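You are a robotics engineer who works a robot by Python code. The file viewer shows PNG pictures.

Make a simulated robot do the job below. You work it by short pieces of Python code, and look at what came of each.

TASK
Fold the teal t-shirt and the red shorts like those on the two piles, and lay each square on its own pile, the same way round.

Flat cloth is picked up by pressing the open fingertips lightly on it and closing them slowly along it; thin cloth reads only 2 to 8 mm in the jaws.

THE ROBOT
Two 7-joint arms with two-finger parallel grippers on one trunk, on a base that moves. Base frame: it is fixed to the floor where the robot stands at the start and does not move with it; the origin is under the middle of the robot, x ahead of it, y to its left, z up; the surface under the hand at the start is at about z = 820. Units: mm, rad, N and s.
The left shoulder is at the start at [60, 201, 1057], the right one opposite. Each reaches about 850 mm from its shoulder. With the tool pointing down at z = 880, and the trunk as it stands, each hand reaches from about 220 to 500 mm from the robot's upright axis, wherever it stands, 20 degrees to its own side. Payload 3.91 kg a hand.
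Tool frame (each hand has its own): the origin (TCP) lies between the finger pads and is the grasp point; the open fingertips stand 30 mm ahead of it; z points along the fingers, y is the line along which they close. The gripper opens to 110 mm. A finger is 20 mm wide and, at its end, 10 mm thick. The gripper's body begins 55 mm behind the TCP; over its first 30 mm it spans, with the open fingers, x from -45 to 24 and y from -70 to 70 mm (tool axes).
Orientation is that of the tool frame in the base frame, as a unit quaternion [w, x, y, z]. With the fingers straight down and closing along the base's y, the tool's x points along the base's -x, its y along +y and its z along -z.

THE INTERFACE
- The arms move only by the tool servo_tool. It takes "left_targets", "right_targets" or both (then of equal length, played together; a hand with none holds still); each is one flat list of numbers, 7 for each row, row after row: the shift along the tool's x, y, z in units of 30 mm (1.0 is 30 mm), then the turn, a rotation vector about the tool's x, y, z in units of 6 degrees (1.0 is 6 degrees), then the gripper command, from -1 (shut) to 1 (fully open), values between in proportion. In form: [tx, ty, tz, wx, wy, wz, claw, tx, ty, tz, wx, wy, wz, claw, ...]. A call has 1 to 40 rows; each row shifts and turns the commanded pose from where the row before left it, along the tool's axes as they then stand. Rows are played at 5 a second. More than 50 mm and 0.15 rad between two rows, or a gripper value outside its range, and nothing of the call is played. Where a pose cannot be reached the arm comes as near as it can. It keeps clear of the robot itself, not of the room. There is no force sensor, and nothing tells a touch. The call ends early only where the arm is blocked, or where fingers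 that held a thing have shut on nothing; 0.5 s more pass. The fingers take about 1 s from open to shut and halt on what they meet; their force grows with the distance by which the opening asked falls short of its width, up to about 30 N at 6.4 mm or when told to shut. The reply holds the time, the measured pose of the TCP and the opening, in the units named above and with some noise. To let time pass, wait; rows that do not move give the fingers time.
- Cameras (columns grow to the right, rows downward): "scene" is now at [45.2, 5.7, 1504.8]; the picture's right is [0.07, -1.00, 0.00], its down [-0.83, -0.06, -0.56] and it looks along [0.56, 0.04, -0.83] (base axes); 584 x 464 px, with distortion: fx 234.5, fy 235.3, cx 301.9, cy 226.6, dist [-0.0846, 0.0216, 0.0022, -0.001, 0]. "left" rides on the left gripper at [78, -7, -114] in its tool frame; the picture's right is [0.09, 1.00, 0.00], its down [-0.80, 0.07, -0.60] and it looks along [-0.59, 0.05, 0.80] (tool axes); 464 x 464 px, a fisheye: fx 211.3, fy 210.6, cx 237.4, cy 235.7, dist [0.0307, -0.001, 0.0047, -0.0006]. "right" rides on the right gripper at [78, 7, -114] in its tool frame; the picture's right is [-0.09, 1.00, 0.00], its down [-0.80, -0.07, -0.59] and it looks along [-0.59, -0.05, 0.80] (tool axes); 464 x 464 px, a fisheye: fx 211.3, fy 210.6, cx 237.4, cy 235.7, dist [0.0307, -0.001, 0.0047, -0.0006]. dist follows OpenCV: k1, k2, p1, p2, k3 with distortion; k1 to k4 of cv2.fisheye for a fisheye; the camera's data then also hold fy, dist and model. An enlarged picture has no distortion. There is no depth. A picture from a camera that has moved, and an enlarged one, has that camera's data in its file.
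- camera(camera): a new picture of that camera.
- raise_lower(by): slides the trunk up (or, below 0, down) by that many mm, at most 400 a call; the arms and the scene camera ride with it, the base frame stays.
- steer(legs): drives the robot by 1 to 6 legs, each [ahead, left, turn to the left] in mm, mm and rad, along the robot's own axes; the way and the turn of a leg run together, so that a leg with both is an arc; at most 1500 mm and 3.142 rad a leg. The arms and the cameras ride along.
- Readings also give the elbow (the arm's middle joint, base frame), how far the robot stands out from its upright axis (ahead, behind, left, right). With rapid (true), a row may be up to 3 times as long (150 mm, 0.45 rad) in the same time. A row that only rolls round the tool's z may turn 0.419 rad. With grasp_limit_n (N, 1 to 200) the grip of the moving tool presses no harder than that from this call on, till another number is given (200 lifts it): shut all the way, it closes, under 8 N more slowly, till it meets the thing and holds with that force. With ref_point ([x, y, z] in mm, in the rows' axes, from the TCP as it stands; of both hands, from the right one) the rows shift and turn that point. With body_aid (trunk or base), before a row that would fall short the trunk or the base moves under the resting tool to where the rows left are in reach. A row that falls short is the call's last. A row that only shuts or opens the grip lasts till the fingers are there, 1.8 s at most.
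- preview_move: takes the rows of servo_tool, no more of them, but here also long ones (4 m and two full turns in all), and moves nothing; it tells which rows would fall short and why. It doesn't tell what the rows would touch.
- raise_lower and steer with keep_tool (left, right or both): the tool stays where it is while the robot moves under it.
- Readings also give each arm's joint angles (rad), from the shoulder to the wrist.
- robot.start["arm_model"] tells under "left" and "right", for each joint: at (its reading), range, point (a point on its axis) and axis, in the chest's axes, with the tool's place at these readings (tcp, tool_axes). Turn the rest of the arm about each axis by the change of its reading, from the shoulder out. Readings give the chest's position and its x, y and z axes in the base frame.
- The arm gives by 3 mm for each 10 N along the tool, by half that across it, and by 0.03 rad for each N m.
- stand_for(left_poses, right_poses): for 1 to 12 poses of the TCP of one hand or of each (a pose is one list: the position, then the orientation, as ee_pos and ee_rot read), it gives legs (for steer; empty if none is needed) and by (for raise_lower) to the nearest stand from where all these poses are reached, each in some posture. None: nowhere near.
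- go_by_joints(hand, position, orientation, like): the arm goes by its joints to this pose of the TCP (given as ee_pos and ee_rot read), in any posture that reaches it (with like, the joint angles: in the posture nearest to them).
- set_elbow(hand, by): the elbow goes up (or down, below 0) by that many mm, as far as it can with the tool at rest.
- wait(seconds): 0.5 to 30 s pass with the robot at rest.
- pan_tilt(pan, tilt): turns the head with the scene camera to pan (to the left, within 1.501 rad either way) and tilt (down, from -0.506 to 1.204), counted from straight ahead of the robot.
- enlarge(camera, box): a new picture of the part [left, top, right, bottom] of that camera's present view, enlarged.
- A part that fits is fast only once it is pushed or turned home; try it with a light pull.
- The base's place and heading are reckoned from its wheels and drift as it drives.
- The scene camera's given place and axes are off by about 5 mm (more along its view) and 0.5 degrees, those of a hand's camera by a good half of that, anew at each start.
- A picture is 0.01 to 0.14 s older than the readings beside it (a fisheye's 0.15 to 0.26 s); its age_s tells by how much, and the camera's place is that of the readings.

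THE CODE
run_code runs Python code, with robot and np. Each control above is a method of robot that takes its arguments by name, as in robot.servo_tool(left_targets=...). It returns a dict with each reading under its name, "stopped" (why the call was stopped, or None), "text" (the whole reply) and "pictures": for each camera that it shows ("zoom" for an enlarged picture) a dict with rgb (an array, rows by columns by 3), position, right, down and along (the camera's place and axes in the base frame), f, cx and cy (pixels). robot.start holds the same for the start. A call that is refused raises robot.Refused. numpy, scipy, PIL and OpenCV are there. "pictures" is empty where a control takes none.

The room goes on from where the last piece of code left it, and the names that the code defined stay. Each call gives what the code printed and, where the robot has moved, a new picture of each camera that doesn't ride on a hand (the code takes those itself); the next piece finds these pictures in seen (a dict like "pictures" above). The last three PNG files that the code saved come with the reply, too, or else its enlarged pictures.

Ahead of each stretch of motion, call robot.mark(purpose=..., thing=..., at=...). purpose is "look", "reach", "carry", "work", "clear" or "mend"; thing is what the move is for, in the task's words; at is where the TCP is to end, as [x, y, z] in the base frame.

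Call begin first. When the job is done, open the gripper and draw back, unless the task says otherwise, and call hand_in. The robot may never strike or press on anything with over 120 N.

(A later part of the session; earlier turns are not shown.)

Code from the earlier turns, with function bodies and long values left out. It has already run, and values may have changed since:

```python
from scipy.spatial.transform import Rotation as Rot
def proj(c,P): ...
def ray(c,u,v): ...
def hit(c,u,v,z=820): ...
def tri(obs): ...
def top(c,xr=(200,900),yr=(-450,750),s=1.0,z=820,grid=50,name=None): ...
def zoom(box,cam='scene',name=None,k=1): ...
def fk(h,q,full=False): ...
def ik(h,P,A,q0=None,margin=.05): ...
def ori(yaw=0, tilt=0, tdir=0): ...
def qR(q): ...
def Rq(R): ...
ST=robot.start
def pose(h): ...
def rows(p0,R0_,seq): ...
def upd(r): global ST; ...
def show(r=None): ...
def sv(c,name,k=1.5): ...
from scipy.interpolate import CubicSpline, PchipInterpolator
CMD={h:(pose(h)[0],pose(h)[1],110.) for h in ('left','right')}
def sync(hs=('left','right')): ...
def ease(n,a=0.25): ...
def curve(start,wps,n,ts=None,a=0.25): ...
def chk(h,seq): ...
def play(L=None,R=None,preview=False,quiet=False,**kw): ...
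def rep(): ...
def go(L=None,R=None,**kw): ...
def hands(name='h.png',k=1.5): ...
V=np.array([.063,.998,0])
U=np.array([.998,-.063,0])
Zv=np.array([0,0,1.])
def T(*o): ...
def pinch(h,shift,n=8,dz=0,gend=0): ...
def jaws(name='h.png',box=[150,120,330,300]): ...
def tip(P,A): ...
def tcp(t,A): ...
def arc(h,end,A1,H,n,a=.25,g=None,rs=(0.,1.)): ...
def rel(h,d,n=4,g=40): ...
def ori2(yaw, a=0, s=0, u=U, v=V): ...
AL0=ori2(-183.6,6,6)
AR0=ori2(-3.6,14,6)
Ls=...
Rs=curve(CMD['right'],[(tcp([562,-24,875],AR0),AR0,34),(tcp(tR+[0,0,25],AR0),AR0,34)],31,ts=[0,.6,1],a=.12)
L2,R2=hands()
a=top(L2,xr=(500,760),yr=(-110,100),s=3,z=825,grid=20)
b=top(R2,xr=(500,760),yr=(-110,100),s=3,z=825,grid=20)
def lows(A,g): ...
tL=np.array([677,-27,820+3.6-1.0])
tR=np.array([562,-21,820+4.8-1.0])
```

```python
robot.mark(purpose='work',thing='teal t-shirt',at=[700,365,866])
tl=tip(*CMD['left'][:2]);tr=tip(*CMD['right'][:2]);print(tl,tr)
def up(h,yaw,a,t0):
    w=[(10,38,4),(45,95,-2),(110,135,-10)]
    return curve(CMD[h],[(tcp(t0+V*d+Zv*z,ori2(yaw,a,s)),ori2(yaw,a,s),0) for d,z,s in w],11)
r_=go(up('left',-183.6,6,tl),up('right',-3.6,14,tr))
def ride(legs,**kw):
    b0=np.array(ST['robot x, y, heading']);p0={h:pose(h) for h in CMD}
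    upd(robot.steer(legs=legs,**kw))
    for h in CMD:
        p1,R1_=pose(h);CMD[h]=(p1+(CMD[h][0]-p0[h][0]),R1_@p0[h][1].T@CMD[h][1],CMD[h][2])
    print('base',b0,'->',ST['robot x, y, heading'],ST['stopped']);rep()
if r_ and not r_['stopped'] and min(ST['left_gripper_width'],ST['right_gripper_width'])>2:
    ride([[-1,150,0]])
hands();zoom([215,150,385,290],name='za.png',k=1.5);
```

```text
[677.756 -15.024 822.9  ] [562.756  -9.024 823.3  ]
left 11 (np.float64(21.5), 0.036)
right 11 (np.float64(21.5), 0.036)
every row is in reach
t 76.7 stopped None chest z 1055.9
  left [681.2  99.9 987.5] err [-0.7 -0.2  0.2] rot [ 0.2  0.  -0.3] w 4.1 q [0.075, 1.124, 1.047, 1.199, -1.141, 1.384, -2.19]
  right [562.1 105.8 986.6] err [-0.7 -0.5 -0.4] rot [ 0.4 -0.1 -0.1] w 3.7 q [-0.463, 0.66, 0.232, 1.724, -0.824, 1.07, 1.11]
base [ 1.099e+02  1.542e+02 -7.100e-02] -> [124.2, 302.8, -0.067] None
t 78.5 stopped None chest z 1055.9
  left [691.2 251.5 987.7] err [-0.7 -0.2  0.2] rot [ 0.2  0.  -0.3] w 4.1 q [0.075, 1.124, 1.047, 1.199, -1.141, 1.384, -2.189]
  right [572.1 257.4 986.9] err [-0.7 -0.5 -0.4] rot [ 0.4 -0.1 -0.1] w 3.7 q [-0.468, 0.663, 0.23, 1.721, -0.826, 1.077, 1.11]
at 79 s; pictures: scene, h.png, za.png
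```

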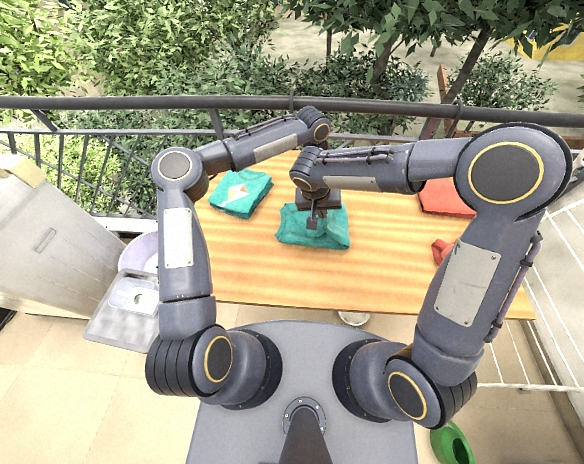

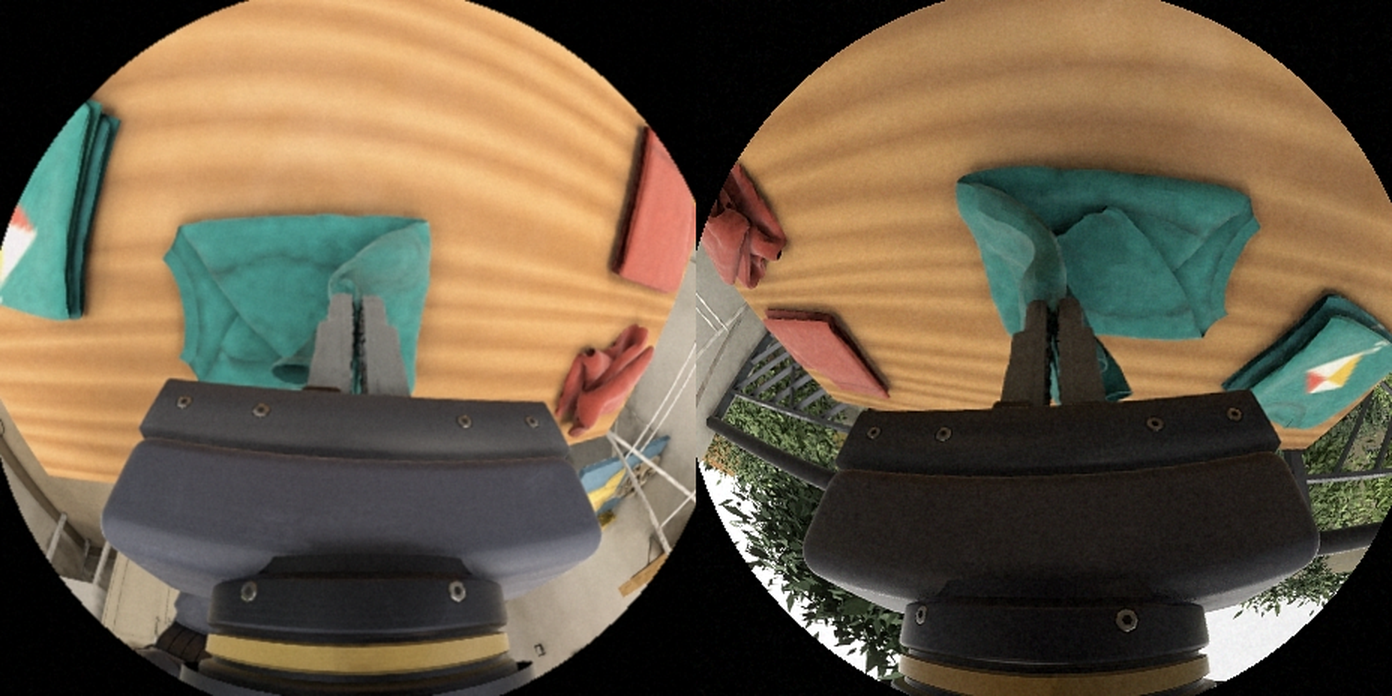

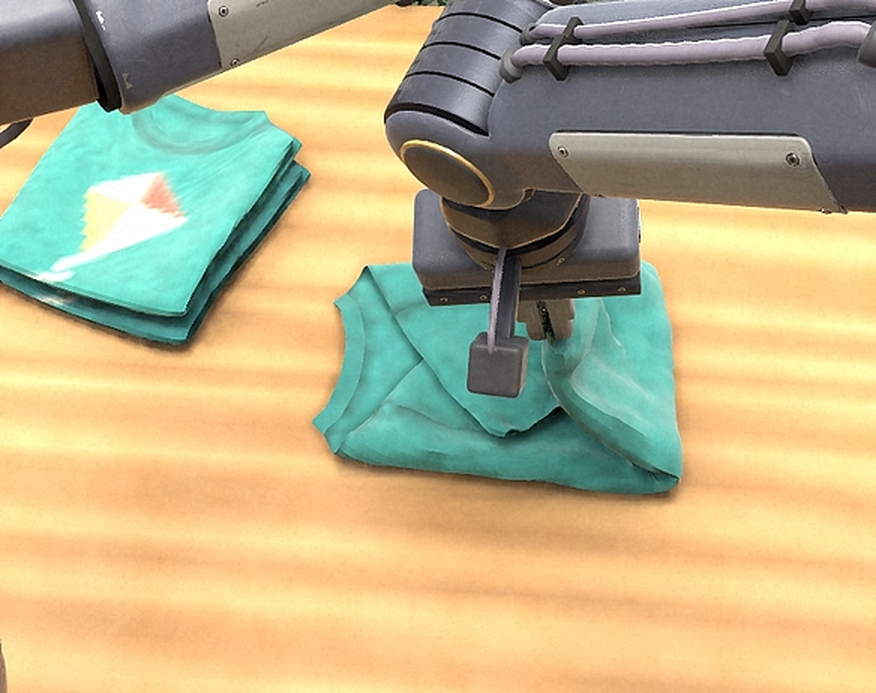

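```python
a=zoom([95,125,305,275],cam='left');b=zoom([160,95,390,255],cam='right')
ta=top(a,xr=(500,780),yr=(120,440),s=2.2,z=826,grid=20);tb=top(b,xr=(500,780),yr=(120,440),s=2.2,z=826,grid=20)
sv(np.hstack([ta,tb]),'t1.png',1)
zs=zoom([260,185,365,265]);top(zs,xr=(500,780),yr=(120,440),s=2.2,z=826,grid=20,name='t0.png');
PA=zoom([200,160,285,228],name='za.png',k=1.3)
```

```text
at 79 s; pictures: t1.png, t0.png, za.png
```

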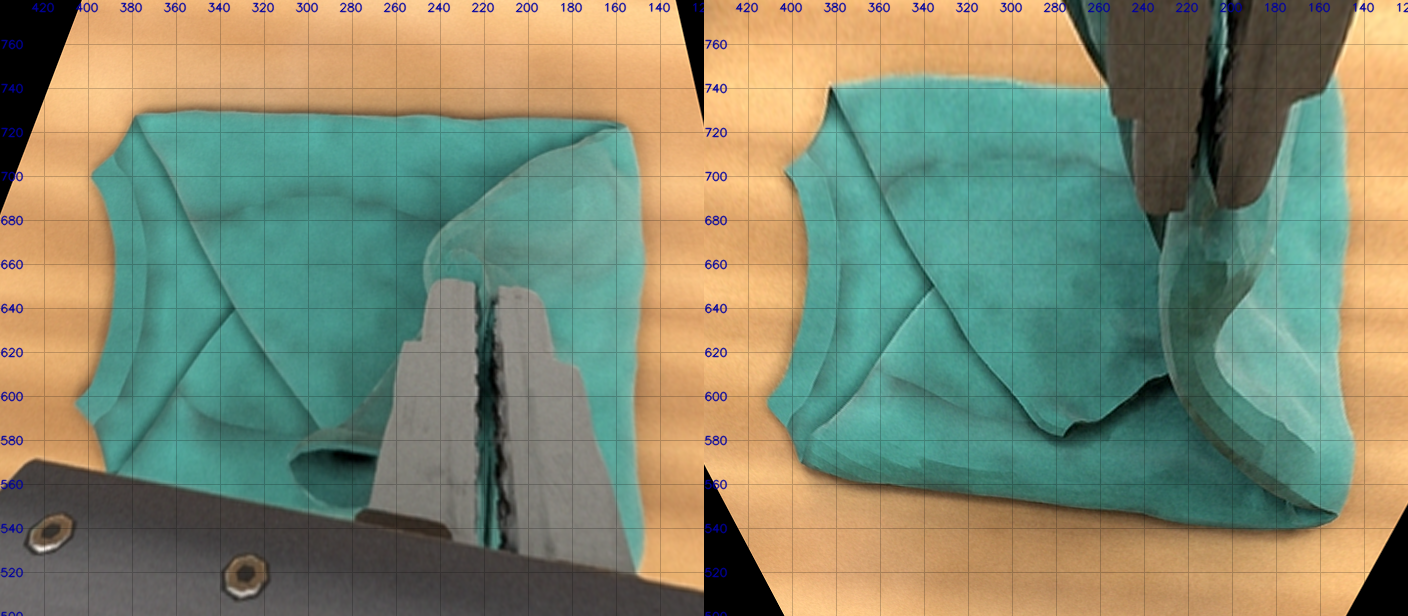

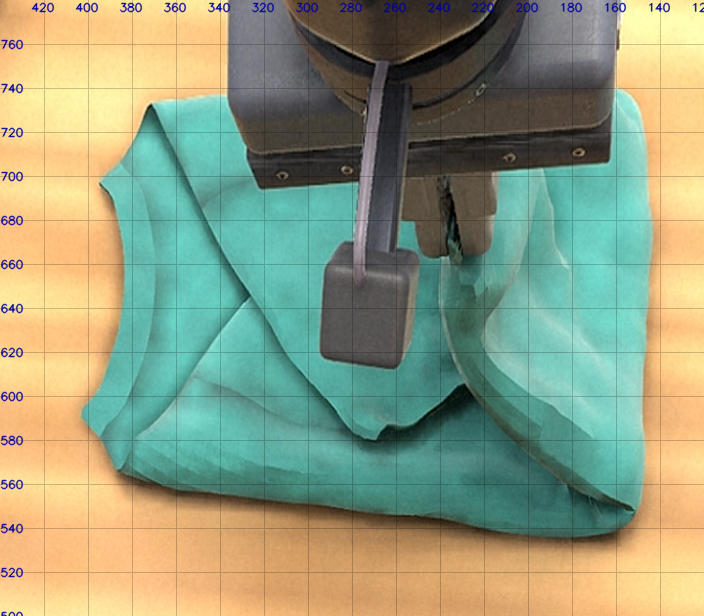

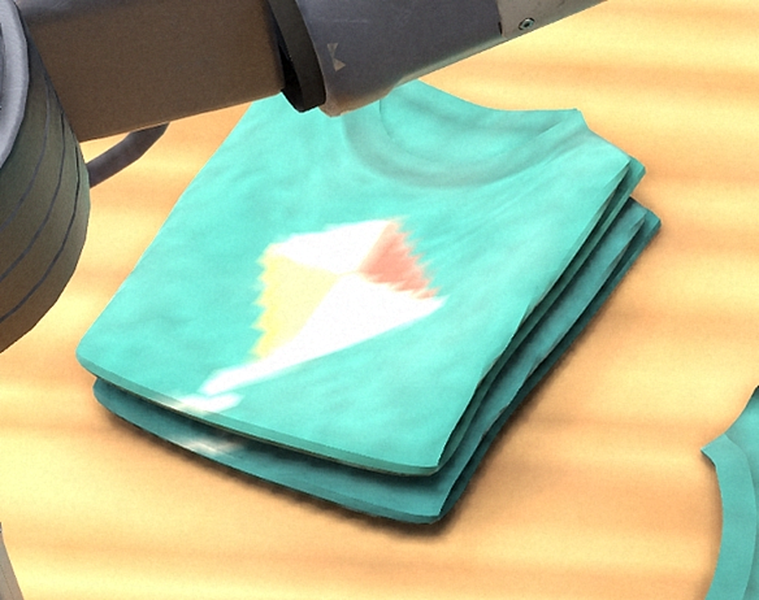

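```python
eL=np.array([706,354,843.]);eR=np.array([591,362,844.])
robot.mark(purpose='work',thing='teal t-shirt',at=tcp(eL,ori2(-183.6,6,-38)).tolist())
def dn(h,yaw,a,e):
    w=[(-55,80,-22),(-16,30,-33),(0,0,-38)]
    return curve(CMD[h],[(tcp(e+V*d+Zv*z,ori2(yaw,a,s)),ori2(yaw,a,s),0) for d,z,s in w],12)
go(dn('left',-183.6,6,eL),dn('right',-3.6,14,eR))
a,b=hands()
zs=zoom([260,185,365,265]);top(zs,xr=(500,780),yr=(120,440),s=2.2,z=830,grid=20,name='t0.png');
jaws('za.png');
```

```text
left 12 (np.float64(18.0), 0.053)
right 12 (np.float64(18.1), 0.05)
every row is in reach
t 82.4 stopped None chest z 1055.3
  left [703.8 373.1 867. ] err [-0.2  0.6  0.5] rot [ 0.1 -0.2 -0.3] w 4.1 q [0.7, 1.323, 1.201, 1.421, -1.035, 0.993, -2.601]
  right [584.5 381.1 866.9] err [-0.4  0.8 -0. ] rot [ 0.5  0.1 -0.1] w 3.9 q [-0.803, 1.361, 0.091, 1.119, -0.899, 1.48, 1.204]
at 82 s; pictures: scene, h.png, t0.png, za.png
```

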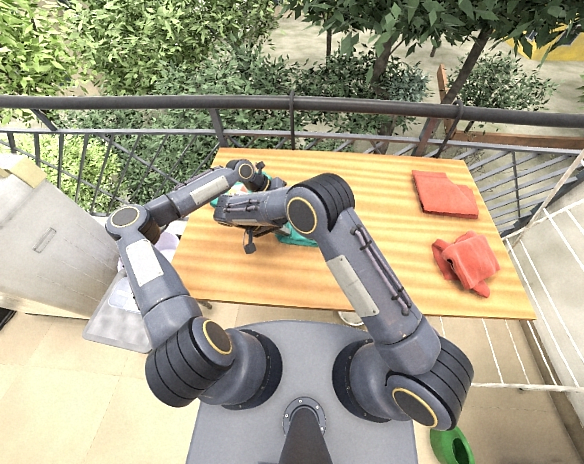

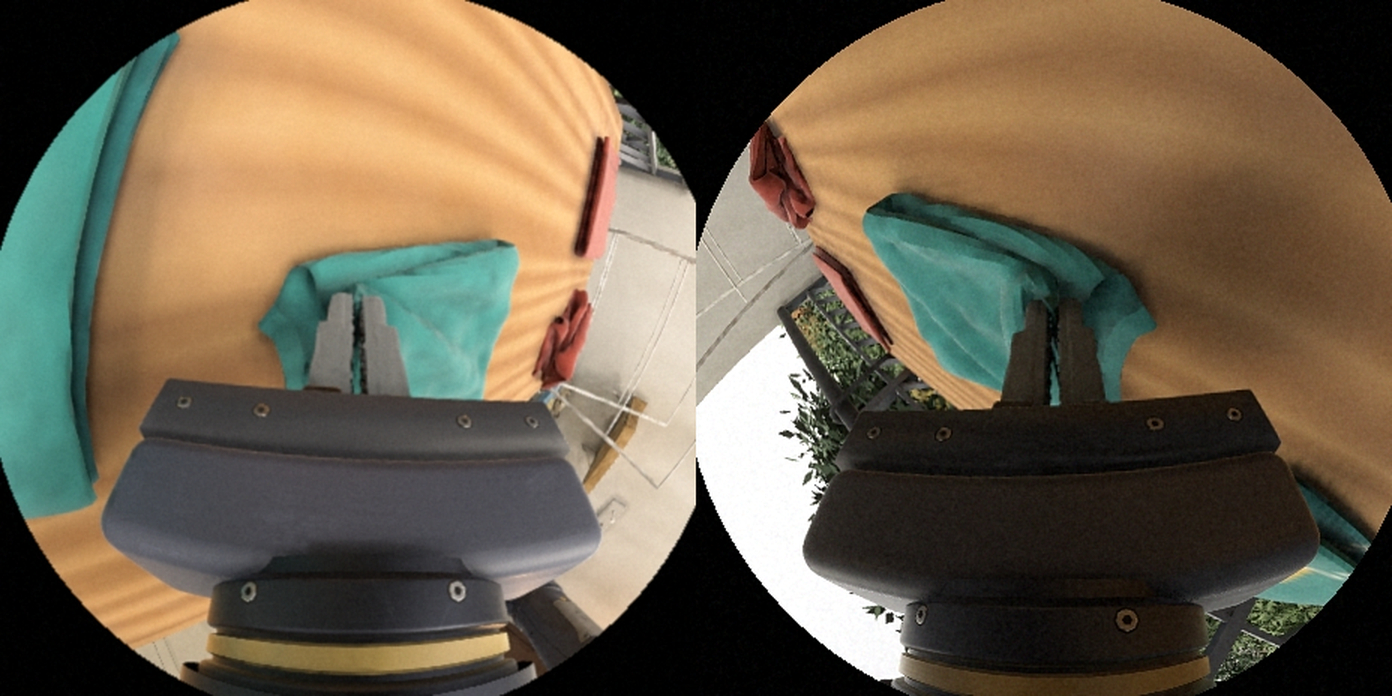

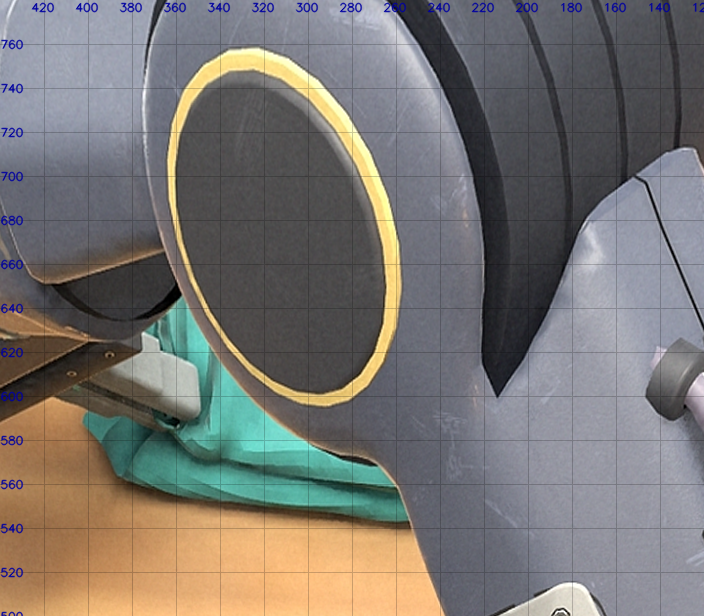

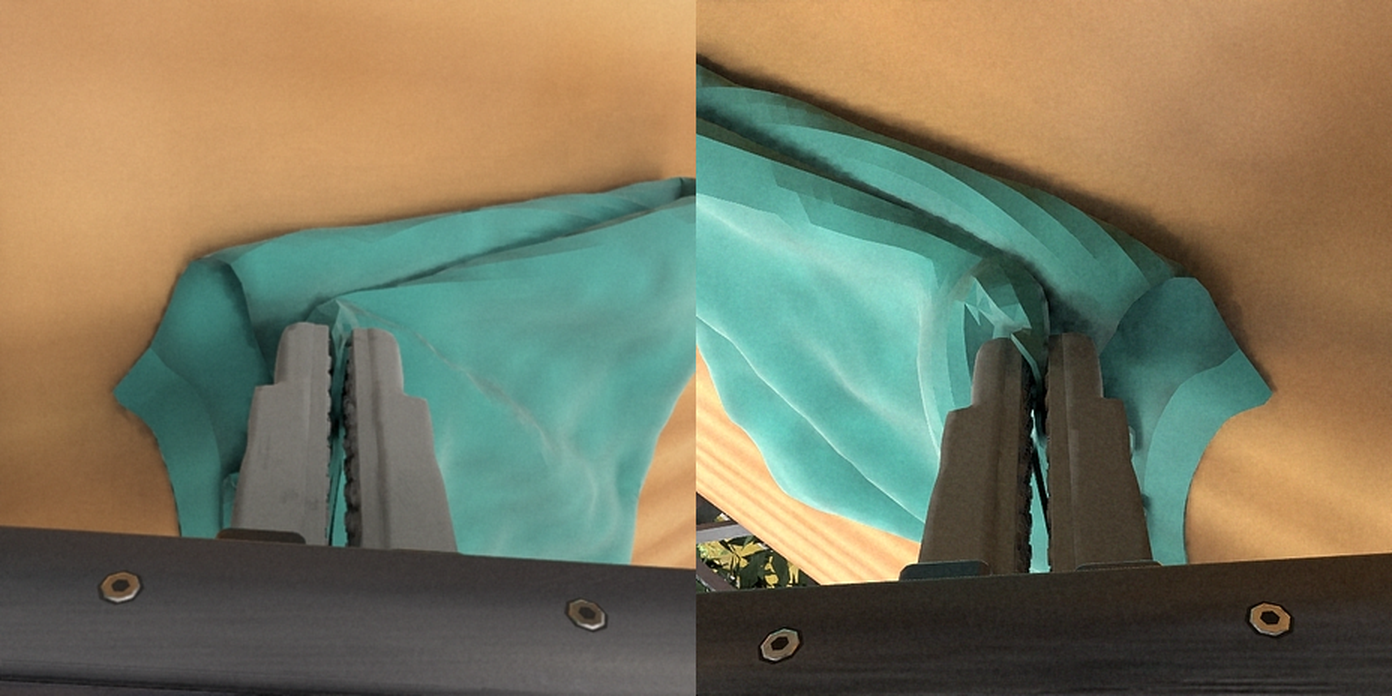

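```python
robot.mark(purpose='clear',thing='teal t-shirt',at=[700,395,900])
def off(h,yaw,a,e):
    A=CMD[h][1];y=A[:,1]*np.sign(A[2,1])
    S=rel(h,y*6,n=3,g=17)
    w=[(18,-1,-26,17),(42,-2,-14,20),(50,40,-6,30)]
    S+=curve(S[-1],[(tcp(e+V*d+Zv*z,ori2(yaw,a,s)),ori2(yaw,a,s),g) for d,z,s,g in w],10,ts=[0,.33,.66,1])
    return S
go(off('left',-183.6,6,eL),off('right',-3.6,14,eR))
robot.mark(purpose='reach',thing='teal t-shirt',at=[700,180,900])
AL0=ori2(-183.6,2,9);AR0=ori2(-3.6,6,9)
go(curve(CMD['left'],[(tcp([708,280,905],ori2(-183.6,4,2)),ori2(-183.6,4,2),40),(tcp([708,182,880],AL0),AL0,48)],10),
   curve(CMD['right'],[(tcp([575,290,905],ori2(-3.6,10,2)),ori2(-3.6,10,2),40),(tcp([562,190,880],AR0),AR0,48)],10))
a,b=hands()
zs=zoom([260,185,365,265]);top(zs,xr=(500,780),yr=(120,440),s=2.2,z=832,grid=20,name='t0.png');
a=zoom([60,110,330,290],cam='left');b=zoom([140,110,410,290],cam='right')
ta=top(a,xr=(500,780),yr=(120,440),s=2.2,z=832,grid=20);tb=top(b,xr=(500,780),yr=(120,440),s=2.2,z=832,grid=20)
sv(np.hstack([ta,tb]),'t1.png',1)
```

```text
left 13 (np.float64(15.8), 0.077)
right 13 (np.float64(15.8), 0.077)
every row is in reach
t 85.5 stopped None chest z 1055.5
  left [706.1 407.7 913.7] err [-0.1  0.5  1. ] rot [ 0.   0.2 -0.3] w 29.1 q [0.435, 1.065, 1.005, 1.398, -1.194, 1.267, -2.381]
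  right [586.9 416.  914.1] err [-0.2  0.6  1.2] rot [ 0.2  0.2 -0.1] w 29.1 q [-0.653, 1.077, 0.255, 1.367, -0.843, 1.065, 1.293]
left 10 (np.float64(29.0), 0.035)
right 10 (np.float64(29.1), 0.038)
every row is in reach
t 88.8 stopped None chest z 1056.2
  left [706.7 177.8 909.7] err [0.  0.4 0.1] rot [ 0.3 -0.1 -0.4] w 49.0 q [-0.319, 1.443, 0.822, 0.661, -1.244, 1.607, -2.285]
  right [557.6 184.9 908.7] err [-1.  -0.6 -0.8] rot [ 0.5  0.1 -0.3] w 49.1 q [0.031, 0.63, 0.365, 1.927, -0.696, 0.682, 0.813]
at 89 s; pictures: scene, h.png, t0.png, t1.png
```

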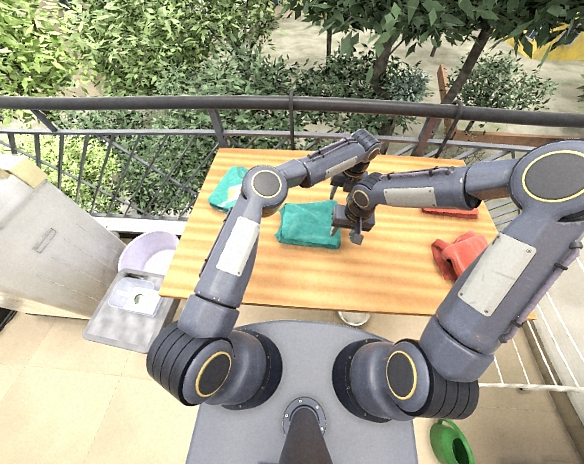

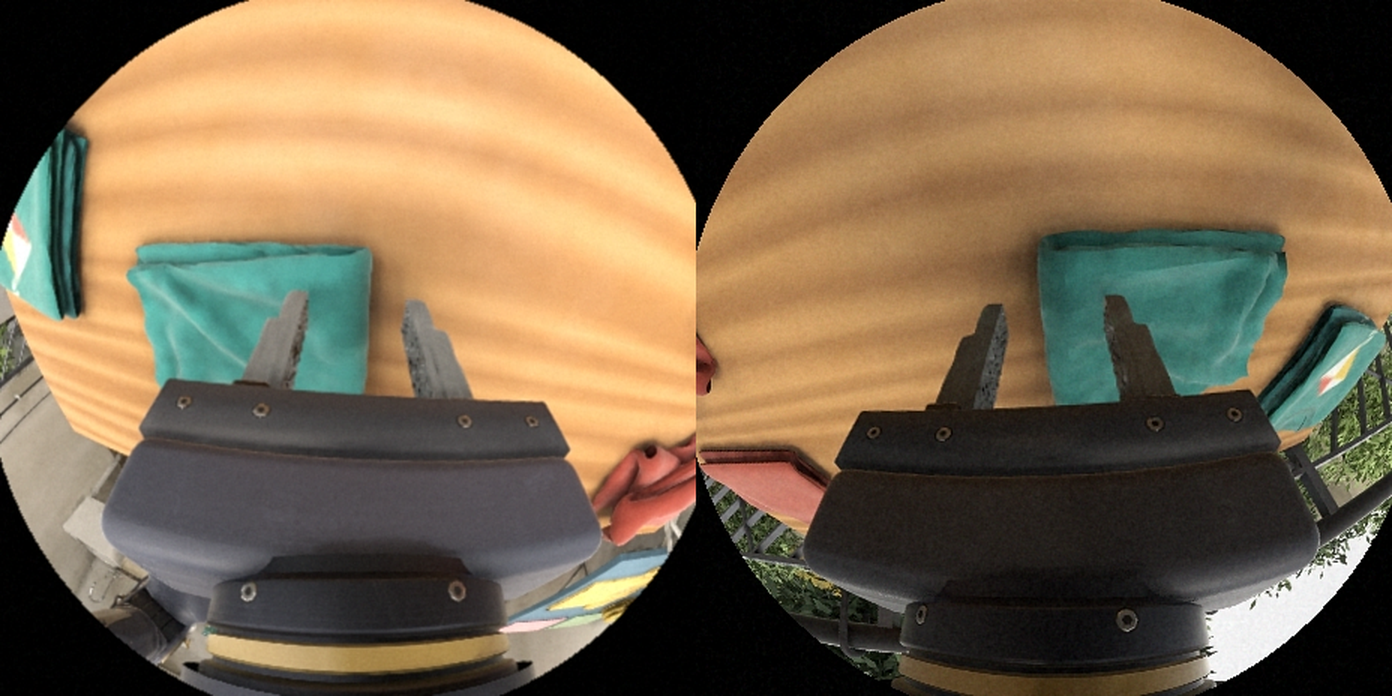

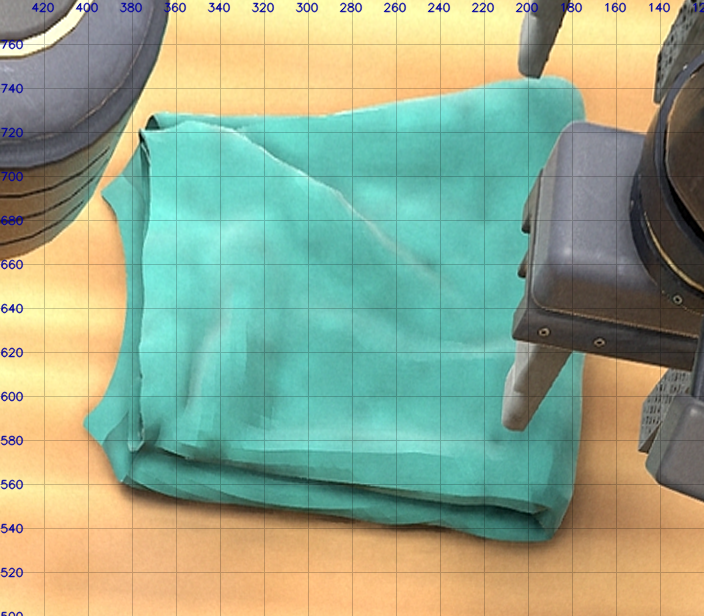

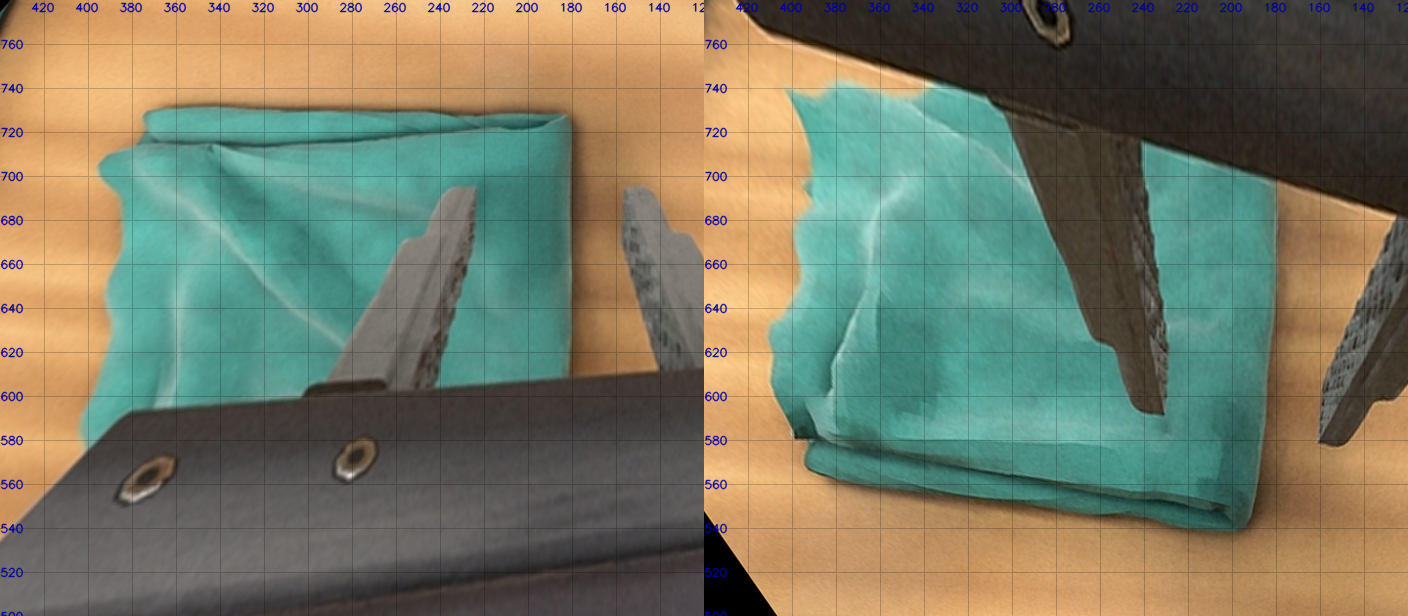

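```python
AL0=ori2(-183.6,2,10.5);AR0=ori2(-3.6,6,10.5)
tL=np.array([708,193,824.9]);tR=np.array([562,201,825.6])
robot.mark(purpose='reach',thing='teal t-shirt',at=tcp(tL,AL0).tolist())
go(curve(CMD['left'],[(tcp(tL+[0,0,28],AL0),AL0,43),(tcp(tL,AL0),AL0,43)],7,a=.5),curve(CMD['right'],[(tcp(tR+[0,0,28],AR0),AR0,43),(tcp(tR,AR0),AR0,43)],7,a=.5))
jaws();
```

```text
left 7 (np.float64(12.4), 0.01)
right 7 (np.float64(12.2), 0.01)
every row is in reach
t 90.5 stopped None chest z 1056.2
  left [705.8 187.8 855.7] err [-0.8  0.2  1.3] rot [ 0.1  0.2 -0.3] w 43.0 q [-0.267, 1.51, 0.812, 0.716, -1.299, 1.539, -2.25]
  right [557.4 197.  855.6] err [-1.1  1.2  0.7] rot [ 0.4 -0.  -0.2] w 43.0 q [-0.01, 0.757, 0.269, 1.939, -0.787, 0.524, 0.892]
at 91 s; pictures: scene, h.png
```

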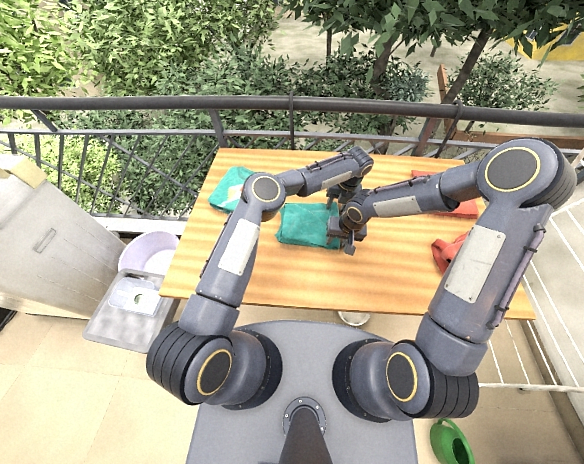

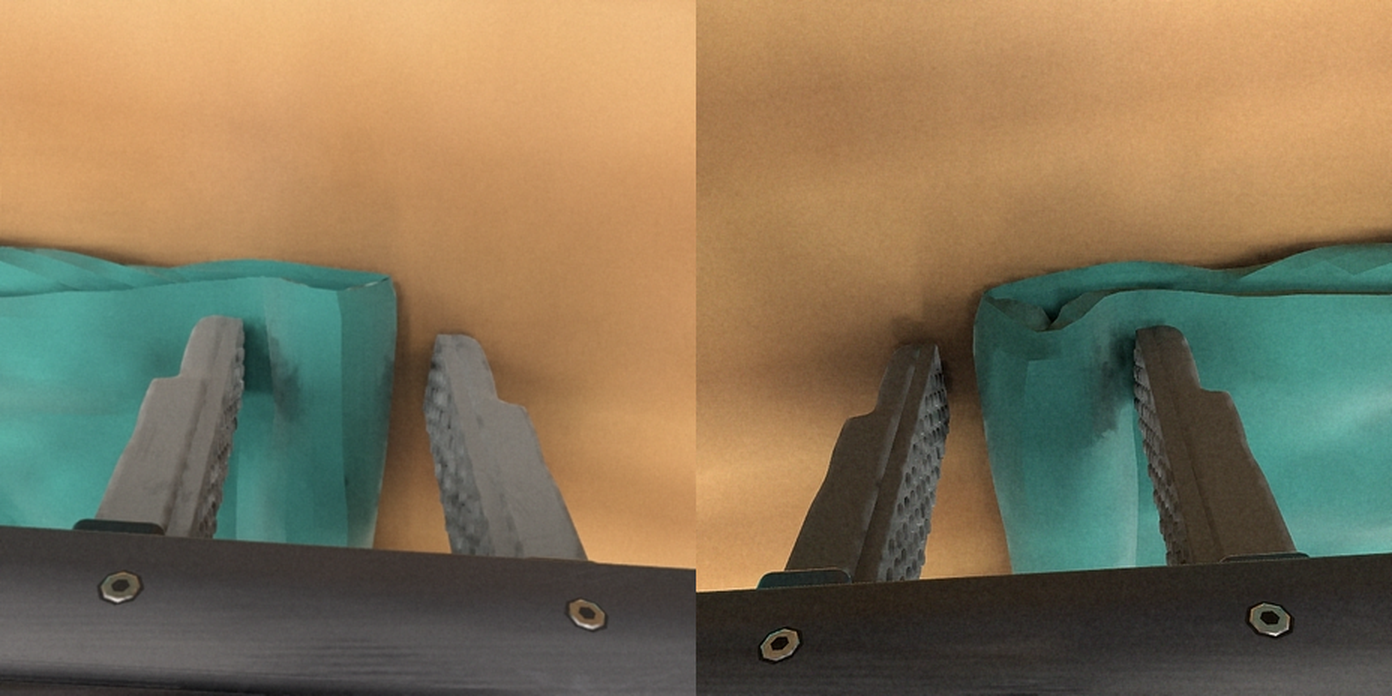

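```python
def pinch(h,shift,n=8,gend=0):
    P,A,g=CMD[h];shift=np.array(shift,float)
    seq=[(P+shift*i/n,A,g+(gend-g)*i/n) for i in range(1,n+1)]
    return seq+[(seq[-1][0],A,gend)]*2
robot.mark(purpose='work',thing='teal t-shirt',at=(CMD['left'][0]+16*V).tolist())
play(pinch('left',16*V+2.6*Zv),pinch('right',16*V+2.4*Zv))
jaws();
```

```text
t 92.8 stopped None chest z 1055.9
  left [706.9 203.2 859. ] err [-0.7 -0.4  2. ] rot [ 0.4 -0.1 -0. ] w 8.7 q [-0.229, 1.475, 0.808, 0.778, -1.299, 1.532, -2.234]
  right [559.5 211.5 857.8] err [-0.  -0.2  0.5] rot [ 0.5 -0.  -0.2] w 8.3 q [-0.038, 0.775, 0.281, 1.92, -0.789, 0.538, 0.927]
at 93 s; pictures: scene, h.png
```

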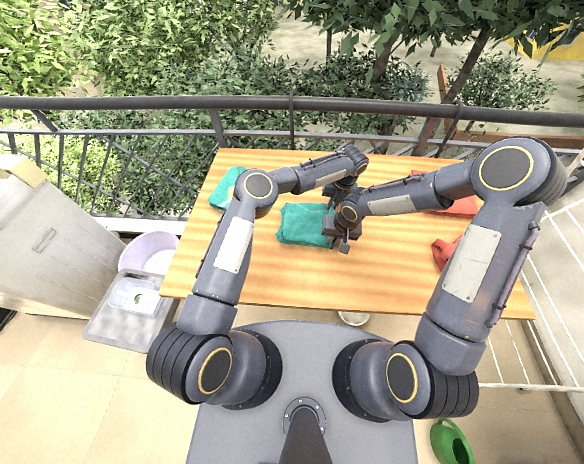

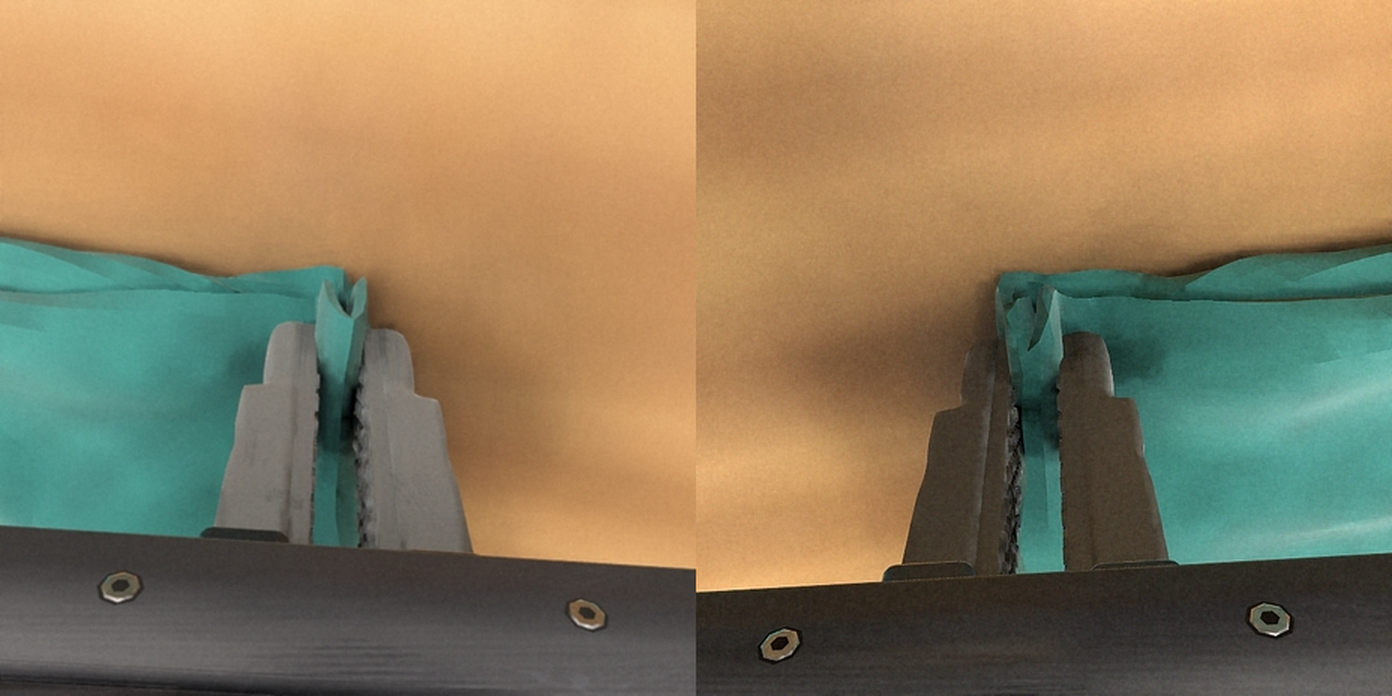

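```python
tl=tip(*CMD['left'][:2]);tr=tip(*CMD['right'][:2]);M0=(tl+tr)/2;HS=np.linalg.norm((tl-tr)[:2])/2;print(M0,HS,tl-tr)
def pair(M,az,s,aL=-3,aR=6,hs=None,g=0,yl=-180,yr=0):
    # az: azimuth of the line from the right hand to the left hand
    u=np.array([np.cos(np.radians(az)),np.sin(np.radians(az)),0]);v=np.cross(Zv,u);hs=hs or HS
    Al=ori2(az+yl,aL,s,u,v);Ar=ori2(az+yr,aR,s,u,v);M=np.array(M,float)
    return (tcp(M+u*hs,Al),Al,g),(tcp(M-u*hs,Ar),Ar,g)
def pairpath(keys,n,a=.2,ts=None,**kw):
    K=np.array(keys,float)  # x,y,z,az,s,aL,aR
    if ts is None:
        d=np.linalg.norm(np.diff(K[:,:3],axis=0),axis=1)+2*np.abs(np.diff(K[:,3]))+1e-3;ts=np.r_[0,np.cumsum(d)]/d.sum()
    cs=PchipInterpolator(ts,K);out=[pair(k[:3],k[3],k[4],k[5],k[6],**kw) for k in cs(ease(n,a))]
    return [o[0] for o in out],[o[1] for o in out]
K=[[*M0,-3.4,10.5,2,6],[638,240,900,-3.4,8,1,6],[645,295,1000,0,2,0,6],[670,315,1060,20,-8,-2,6],[730,312,1090,52,-22,-3,6],[790,300,1098,70.4,-32,-3,6]]
Ls,Rs=pairpath(K,28)
robot.mark(purpose='carry',thing='teal t-shirt',at=[725,630,910])
go(Ls,Rs)
hands();zoom([215,110,385,270],name='za.png',k=1.5);
print(hit(seen['scene'],150,345,450),hit(seen['scene'],160,330,450))
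```

```text
[636.008 212.968 827.75 ] 73.10950690573696 [146.   -8.   -0.5]
left 28 (np.float64(23.5), 0.109)
right 28 (np.float64(22.7), 0.11)
every row is in reach
t 99.6 stopped None chest z 1056.2
  left [ 799.   374.5 1124.3] err [-1.1 -1.2  0.9] rot [-0.1  0.1 -0.2] w 7.8 q [0.201, 0.853, 0.986, 1.045, -1.089, 1.189, -1.265]
  right [ 748.3  231.  1122.5] err [-1.2 -2.5 -0.8] rot [ 0.5 -0.1 -0.5] w 8.0 q [-0.223, 0.766, 0.527, 1.148, -1.073, 1.176, -0.471]
[281.18973894 944.06353338 450.        ] [341.88425739 919.51336056 450.        ]
at 101 s; pictures: scene, h.png, za.png
```

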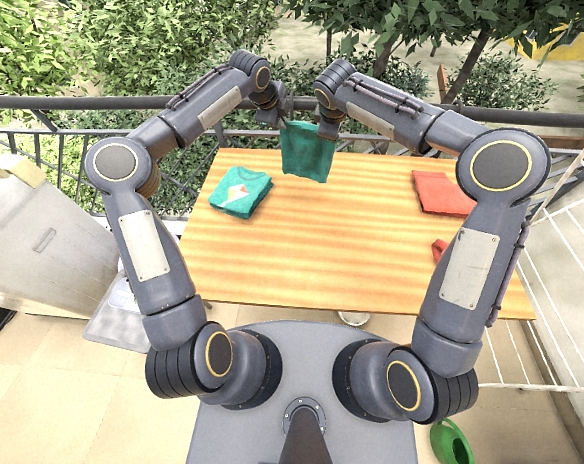

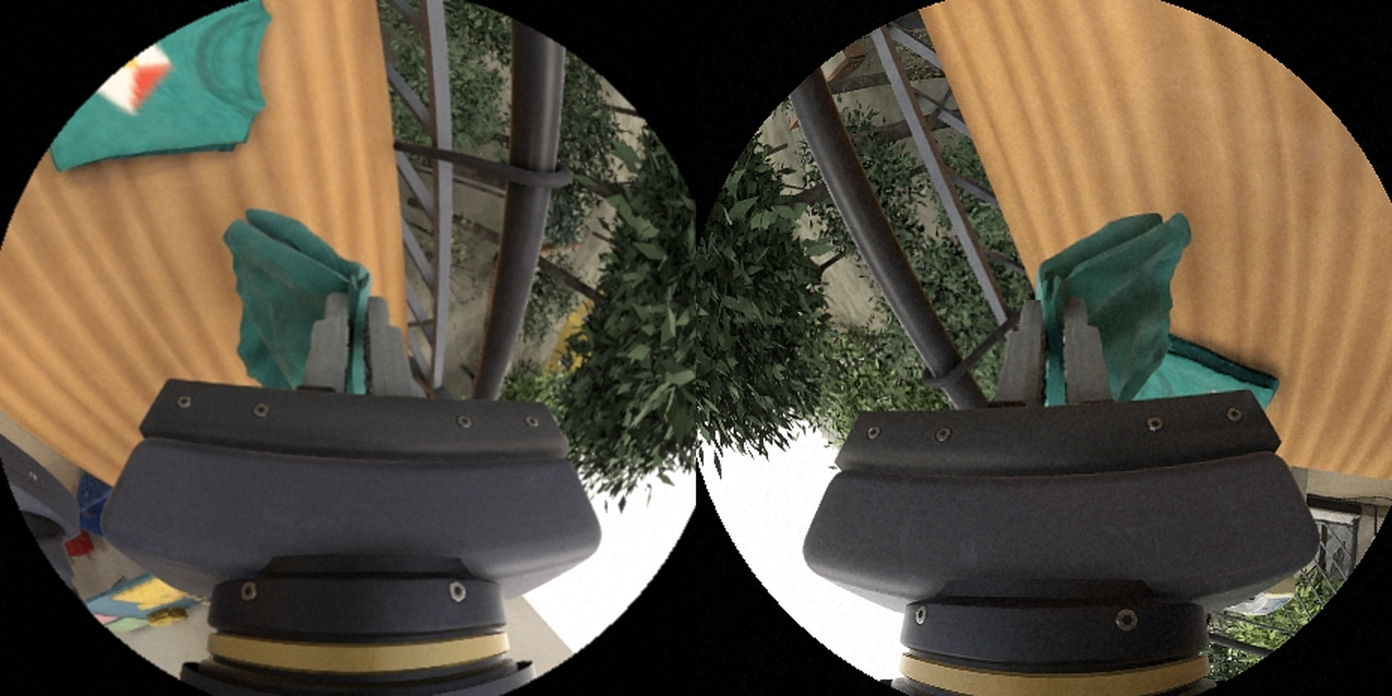

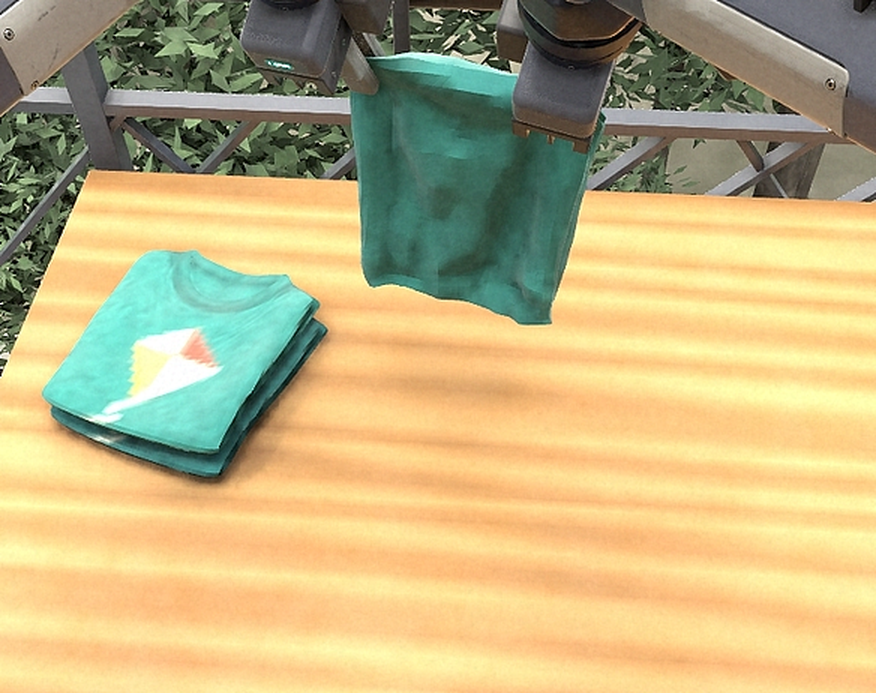

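```python
PB=zoom([200,158,285,228]);PL=zoom([25,0,190,125],cam='left')
robot.mark(purpose='carry',thing='teal t-shirt',at=[725,630,910])
ride([[-3,215,0]])
a,b=hands()
PC=zoom([255,150,345,235],name='za.png',k=1.3)
top(PC,xr=(600,980),yr=(380,740),s=2.2,z=866,grid=20,name='t0.png');
```

```text
base [ 1.242e+02  3.029e+02 -6.700e-02] -> [131.1, 519.6, -0.055] None
t 102.5 stopped None chest z 1056.2
  left [ 809.1  596.5 1124.2] err [-1.1 -1.2  0.9] rot [-0.1  0.1 -0.2] w 7.8 q [0.199, 0.853, 0.984, 1.044, -1.091, 1.189, -1.265]
  right [ 759.7  453.6 1122.8] err [-1.2 -2.5 -0.8] rot [ 0.5 -0.1 -0.5] w 8.0 q [-0.225, 0.768, 0.527, 1.145, -1.073, 1.178, -0.471]
at 105 s; pictures: scene, h.png, za.png, t0.png
```

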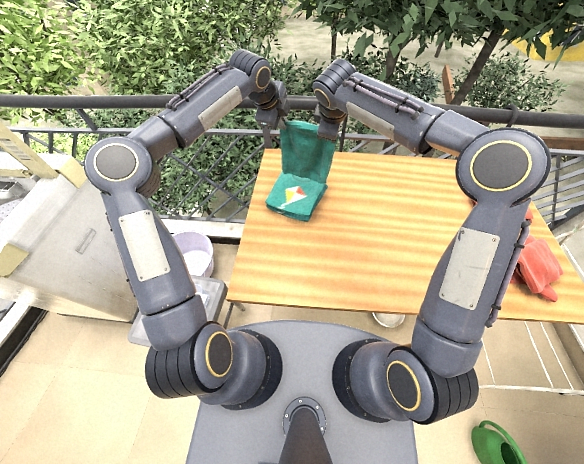

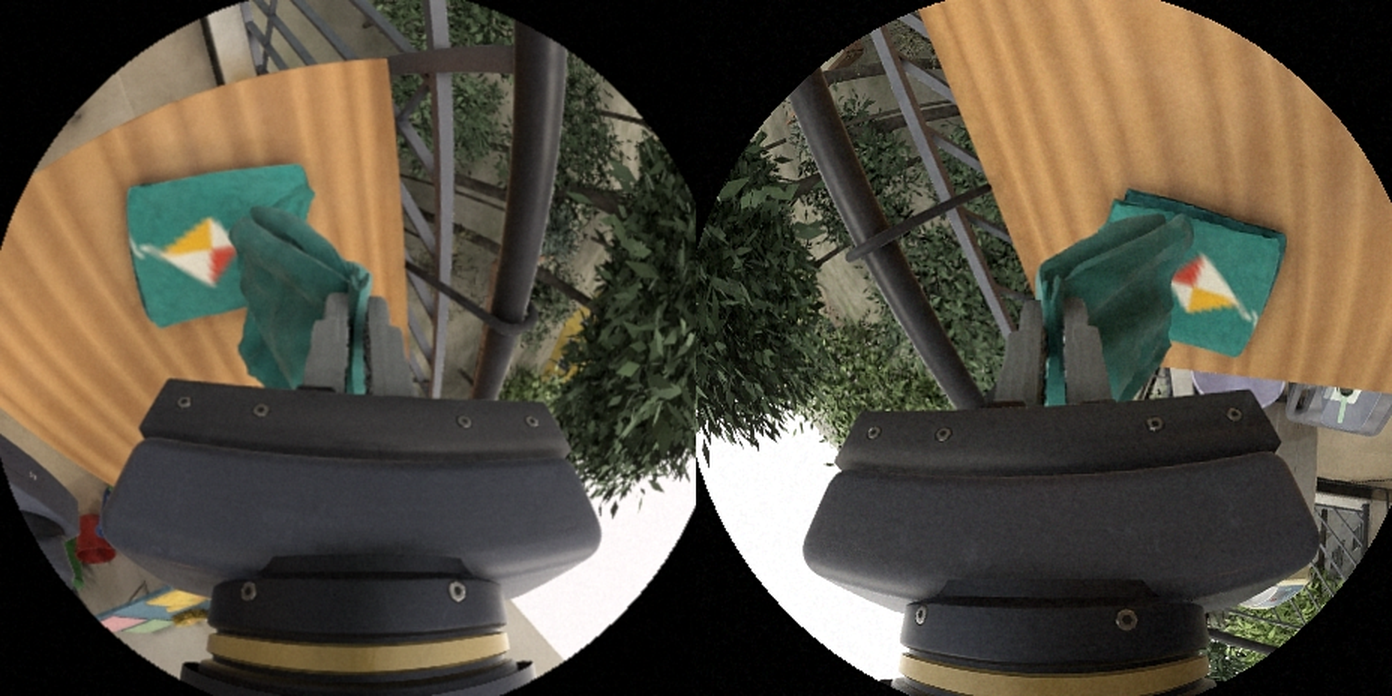

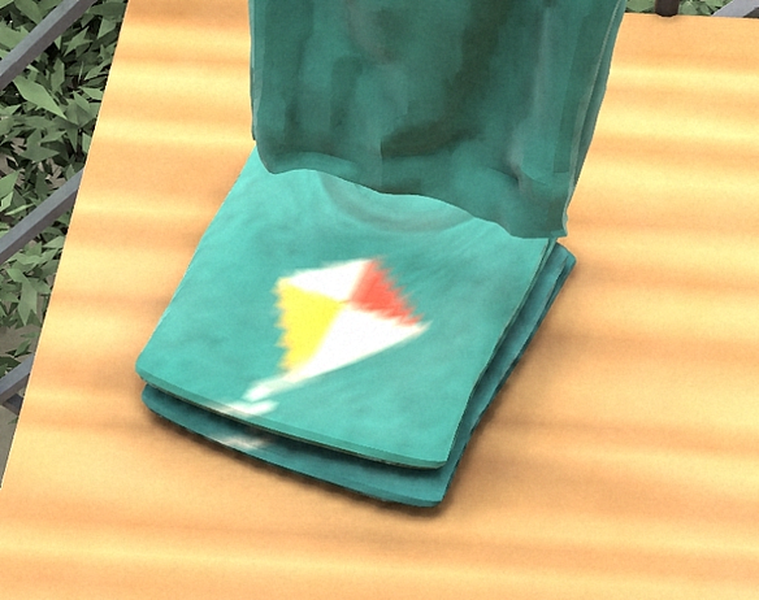

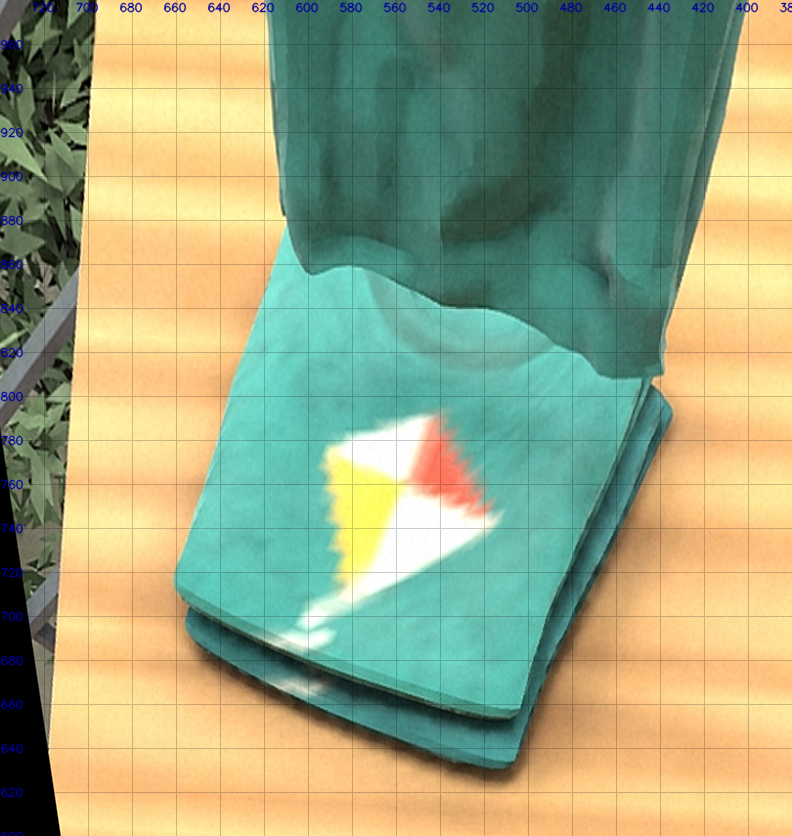

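```python
a=zoom([70,90,250,270],cam='left');b=zoom([225,100,405,280],cam='right')
sv(np.hstack([a['rgb'],b['rgb']]),'za.png',1.6)
ta=top(a,xr=(620,940),yr=(400,700),s=2.2,z=864,grid=20);tb=top(b,xr=(620,940),yr=(400,700),s=2.2,z=864,grid=20)
sv(np.hstack([ta,tb]),'t1.png',1)
print(tip(*pose('left')),tip(*pose('right')))
```

```text
[ 823.53018211  589.77087931 1098.77385639] [ 775.73667424  451.5300706  1097.53064165]
at 105 s; pictures: za.png, t1.png
```

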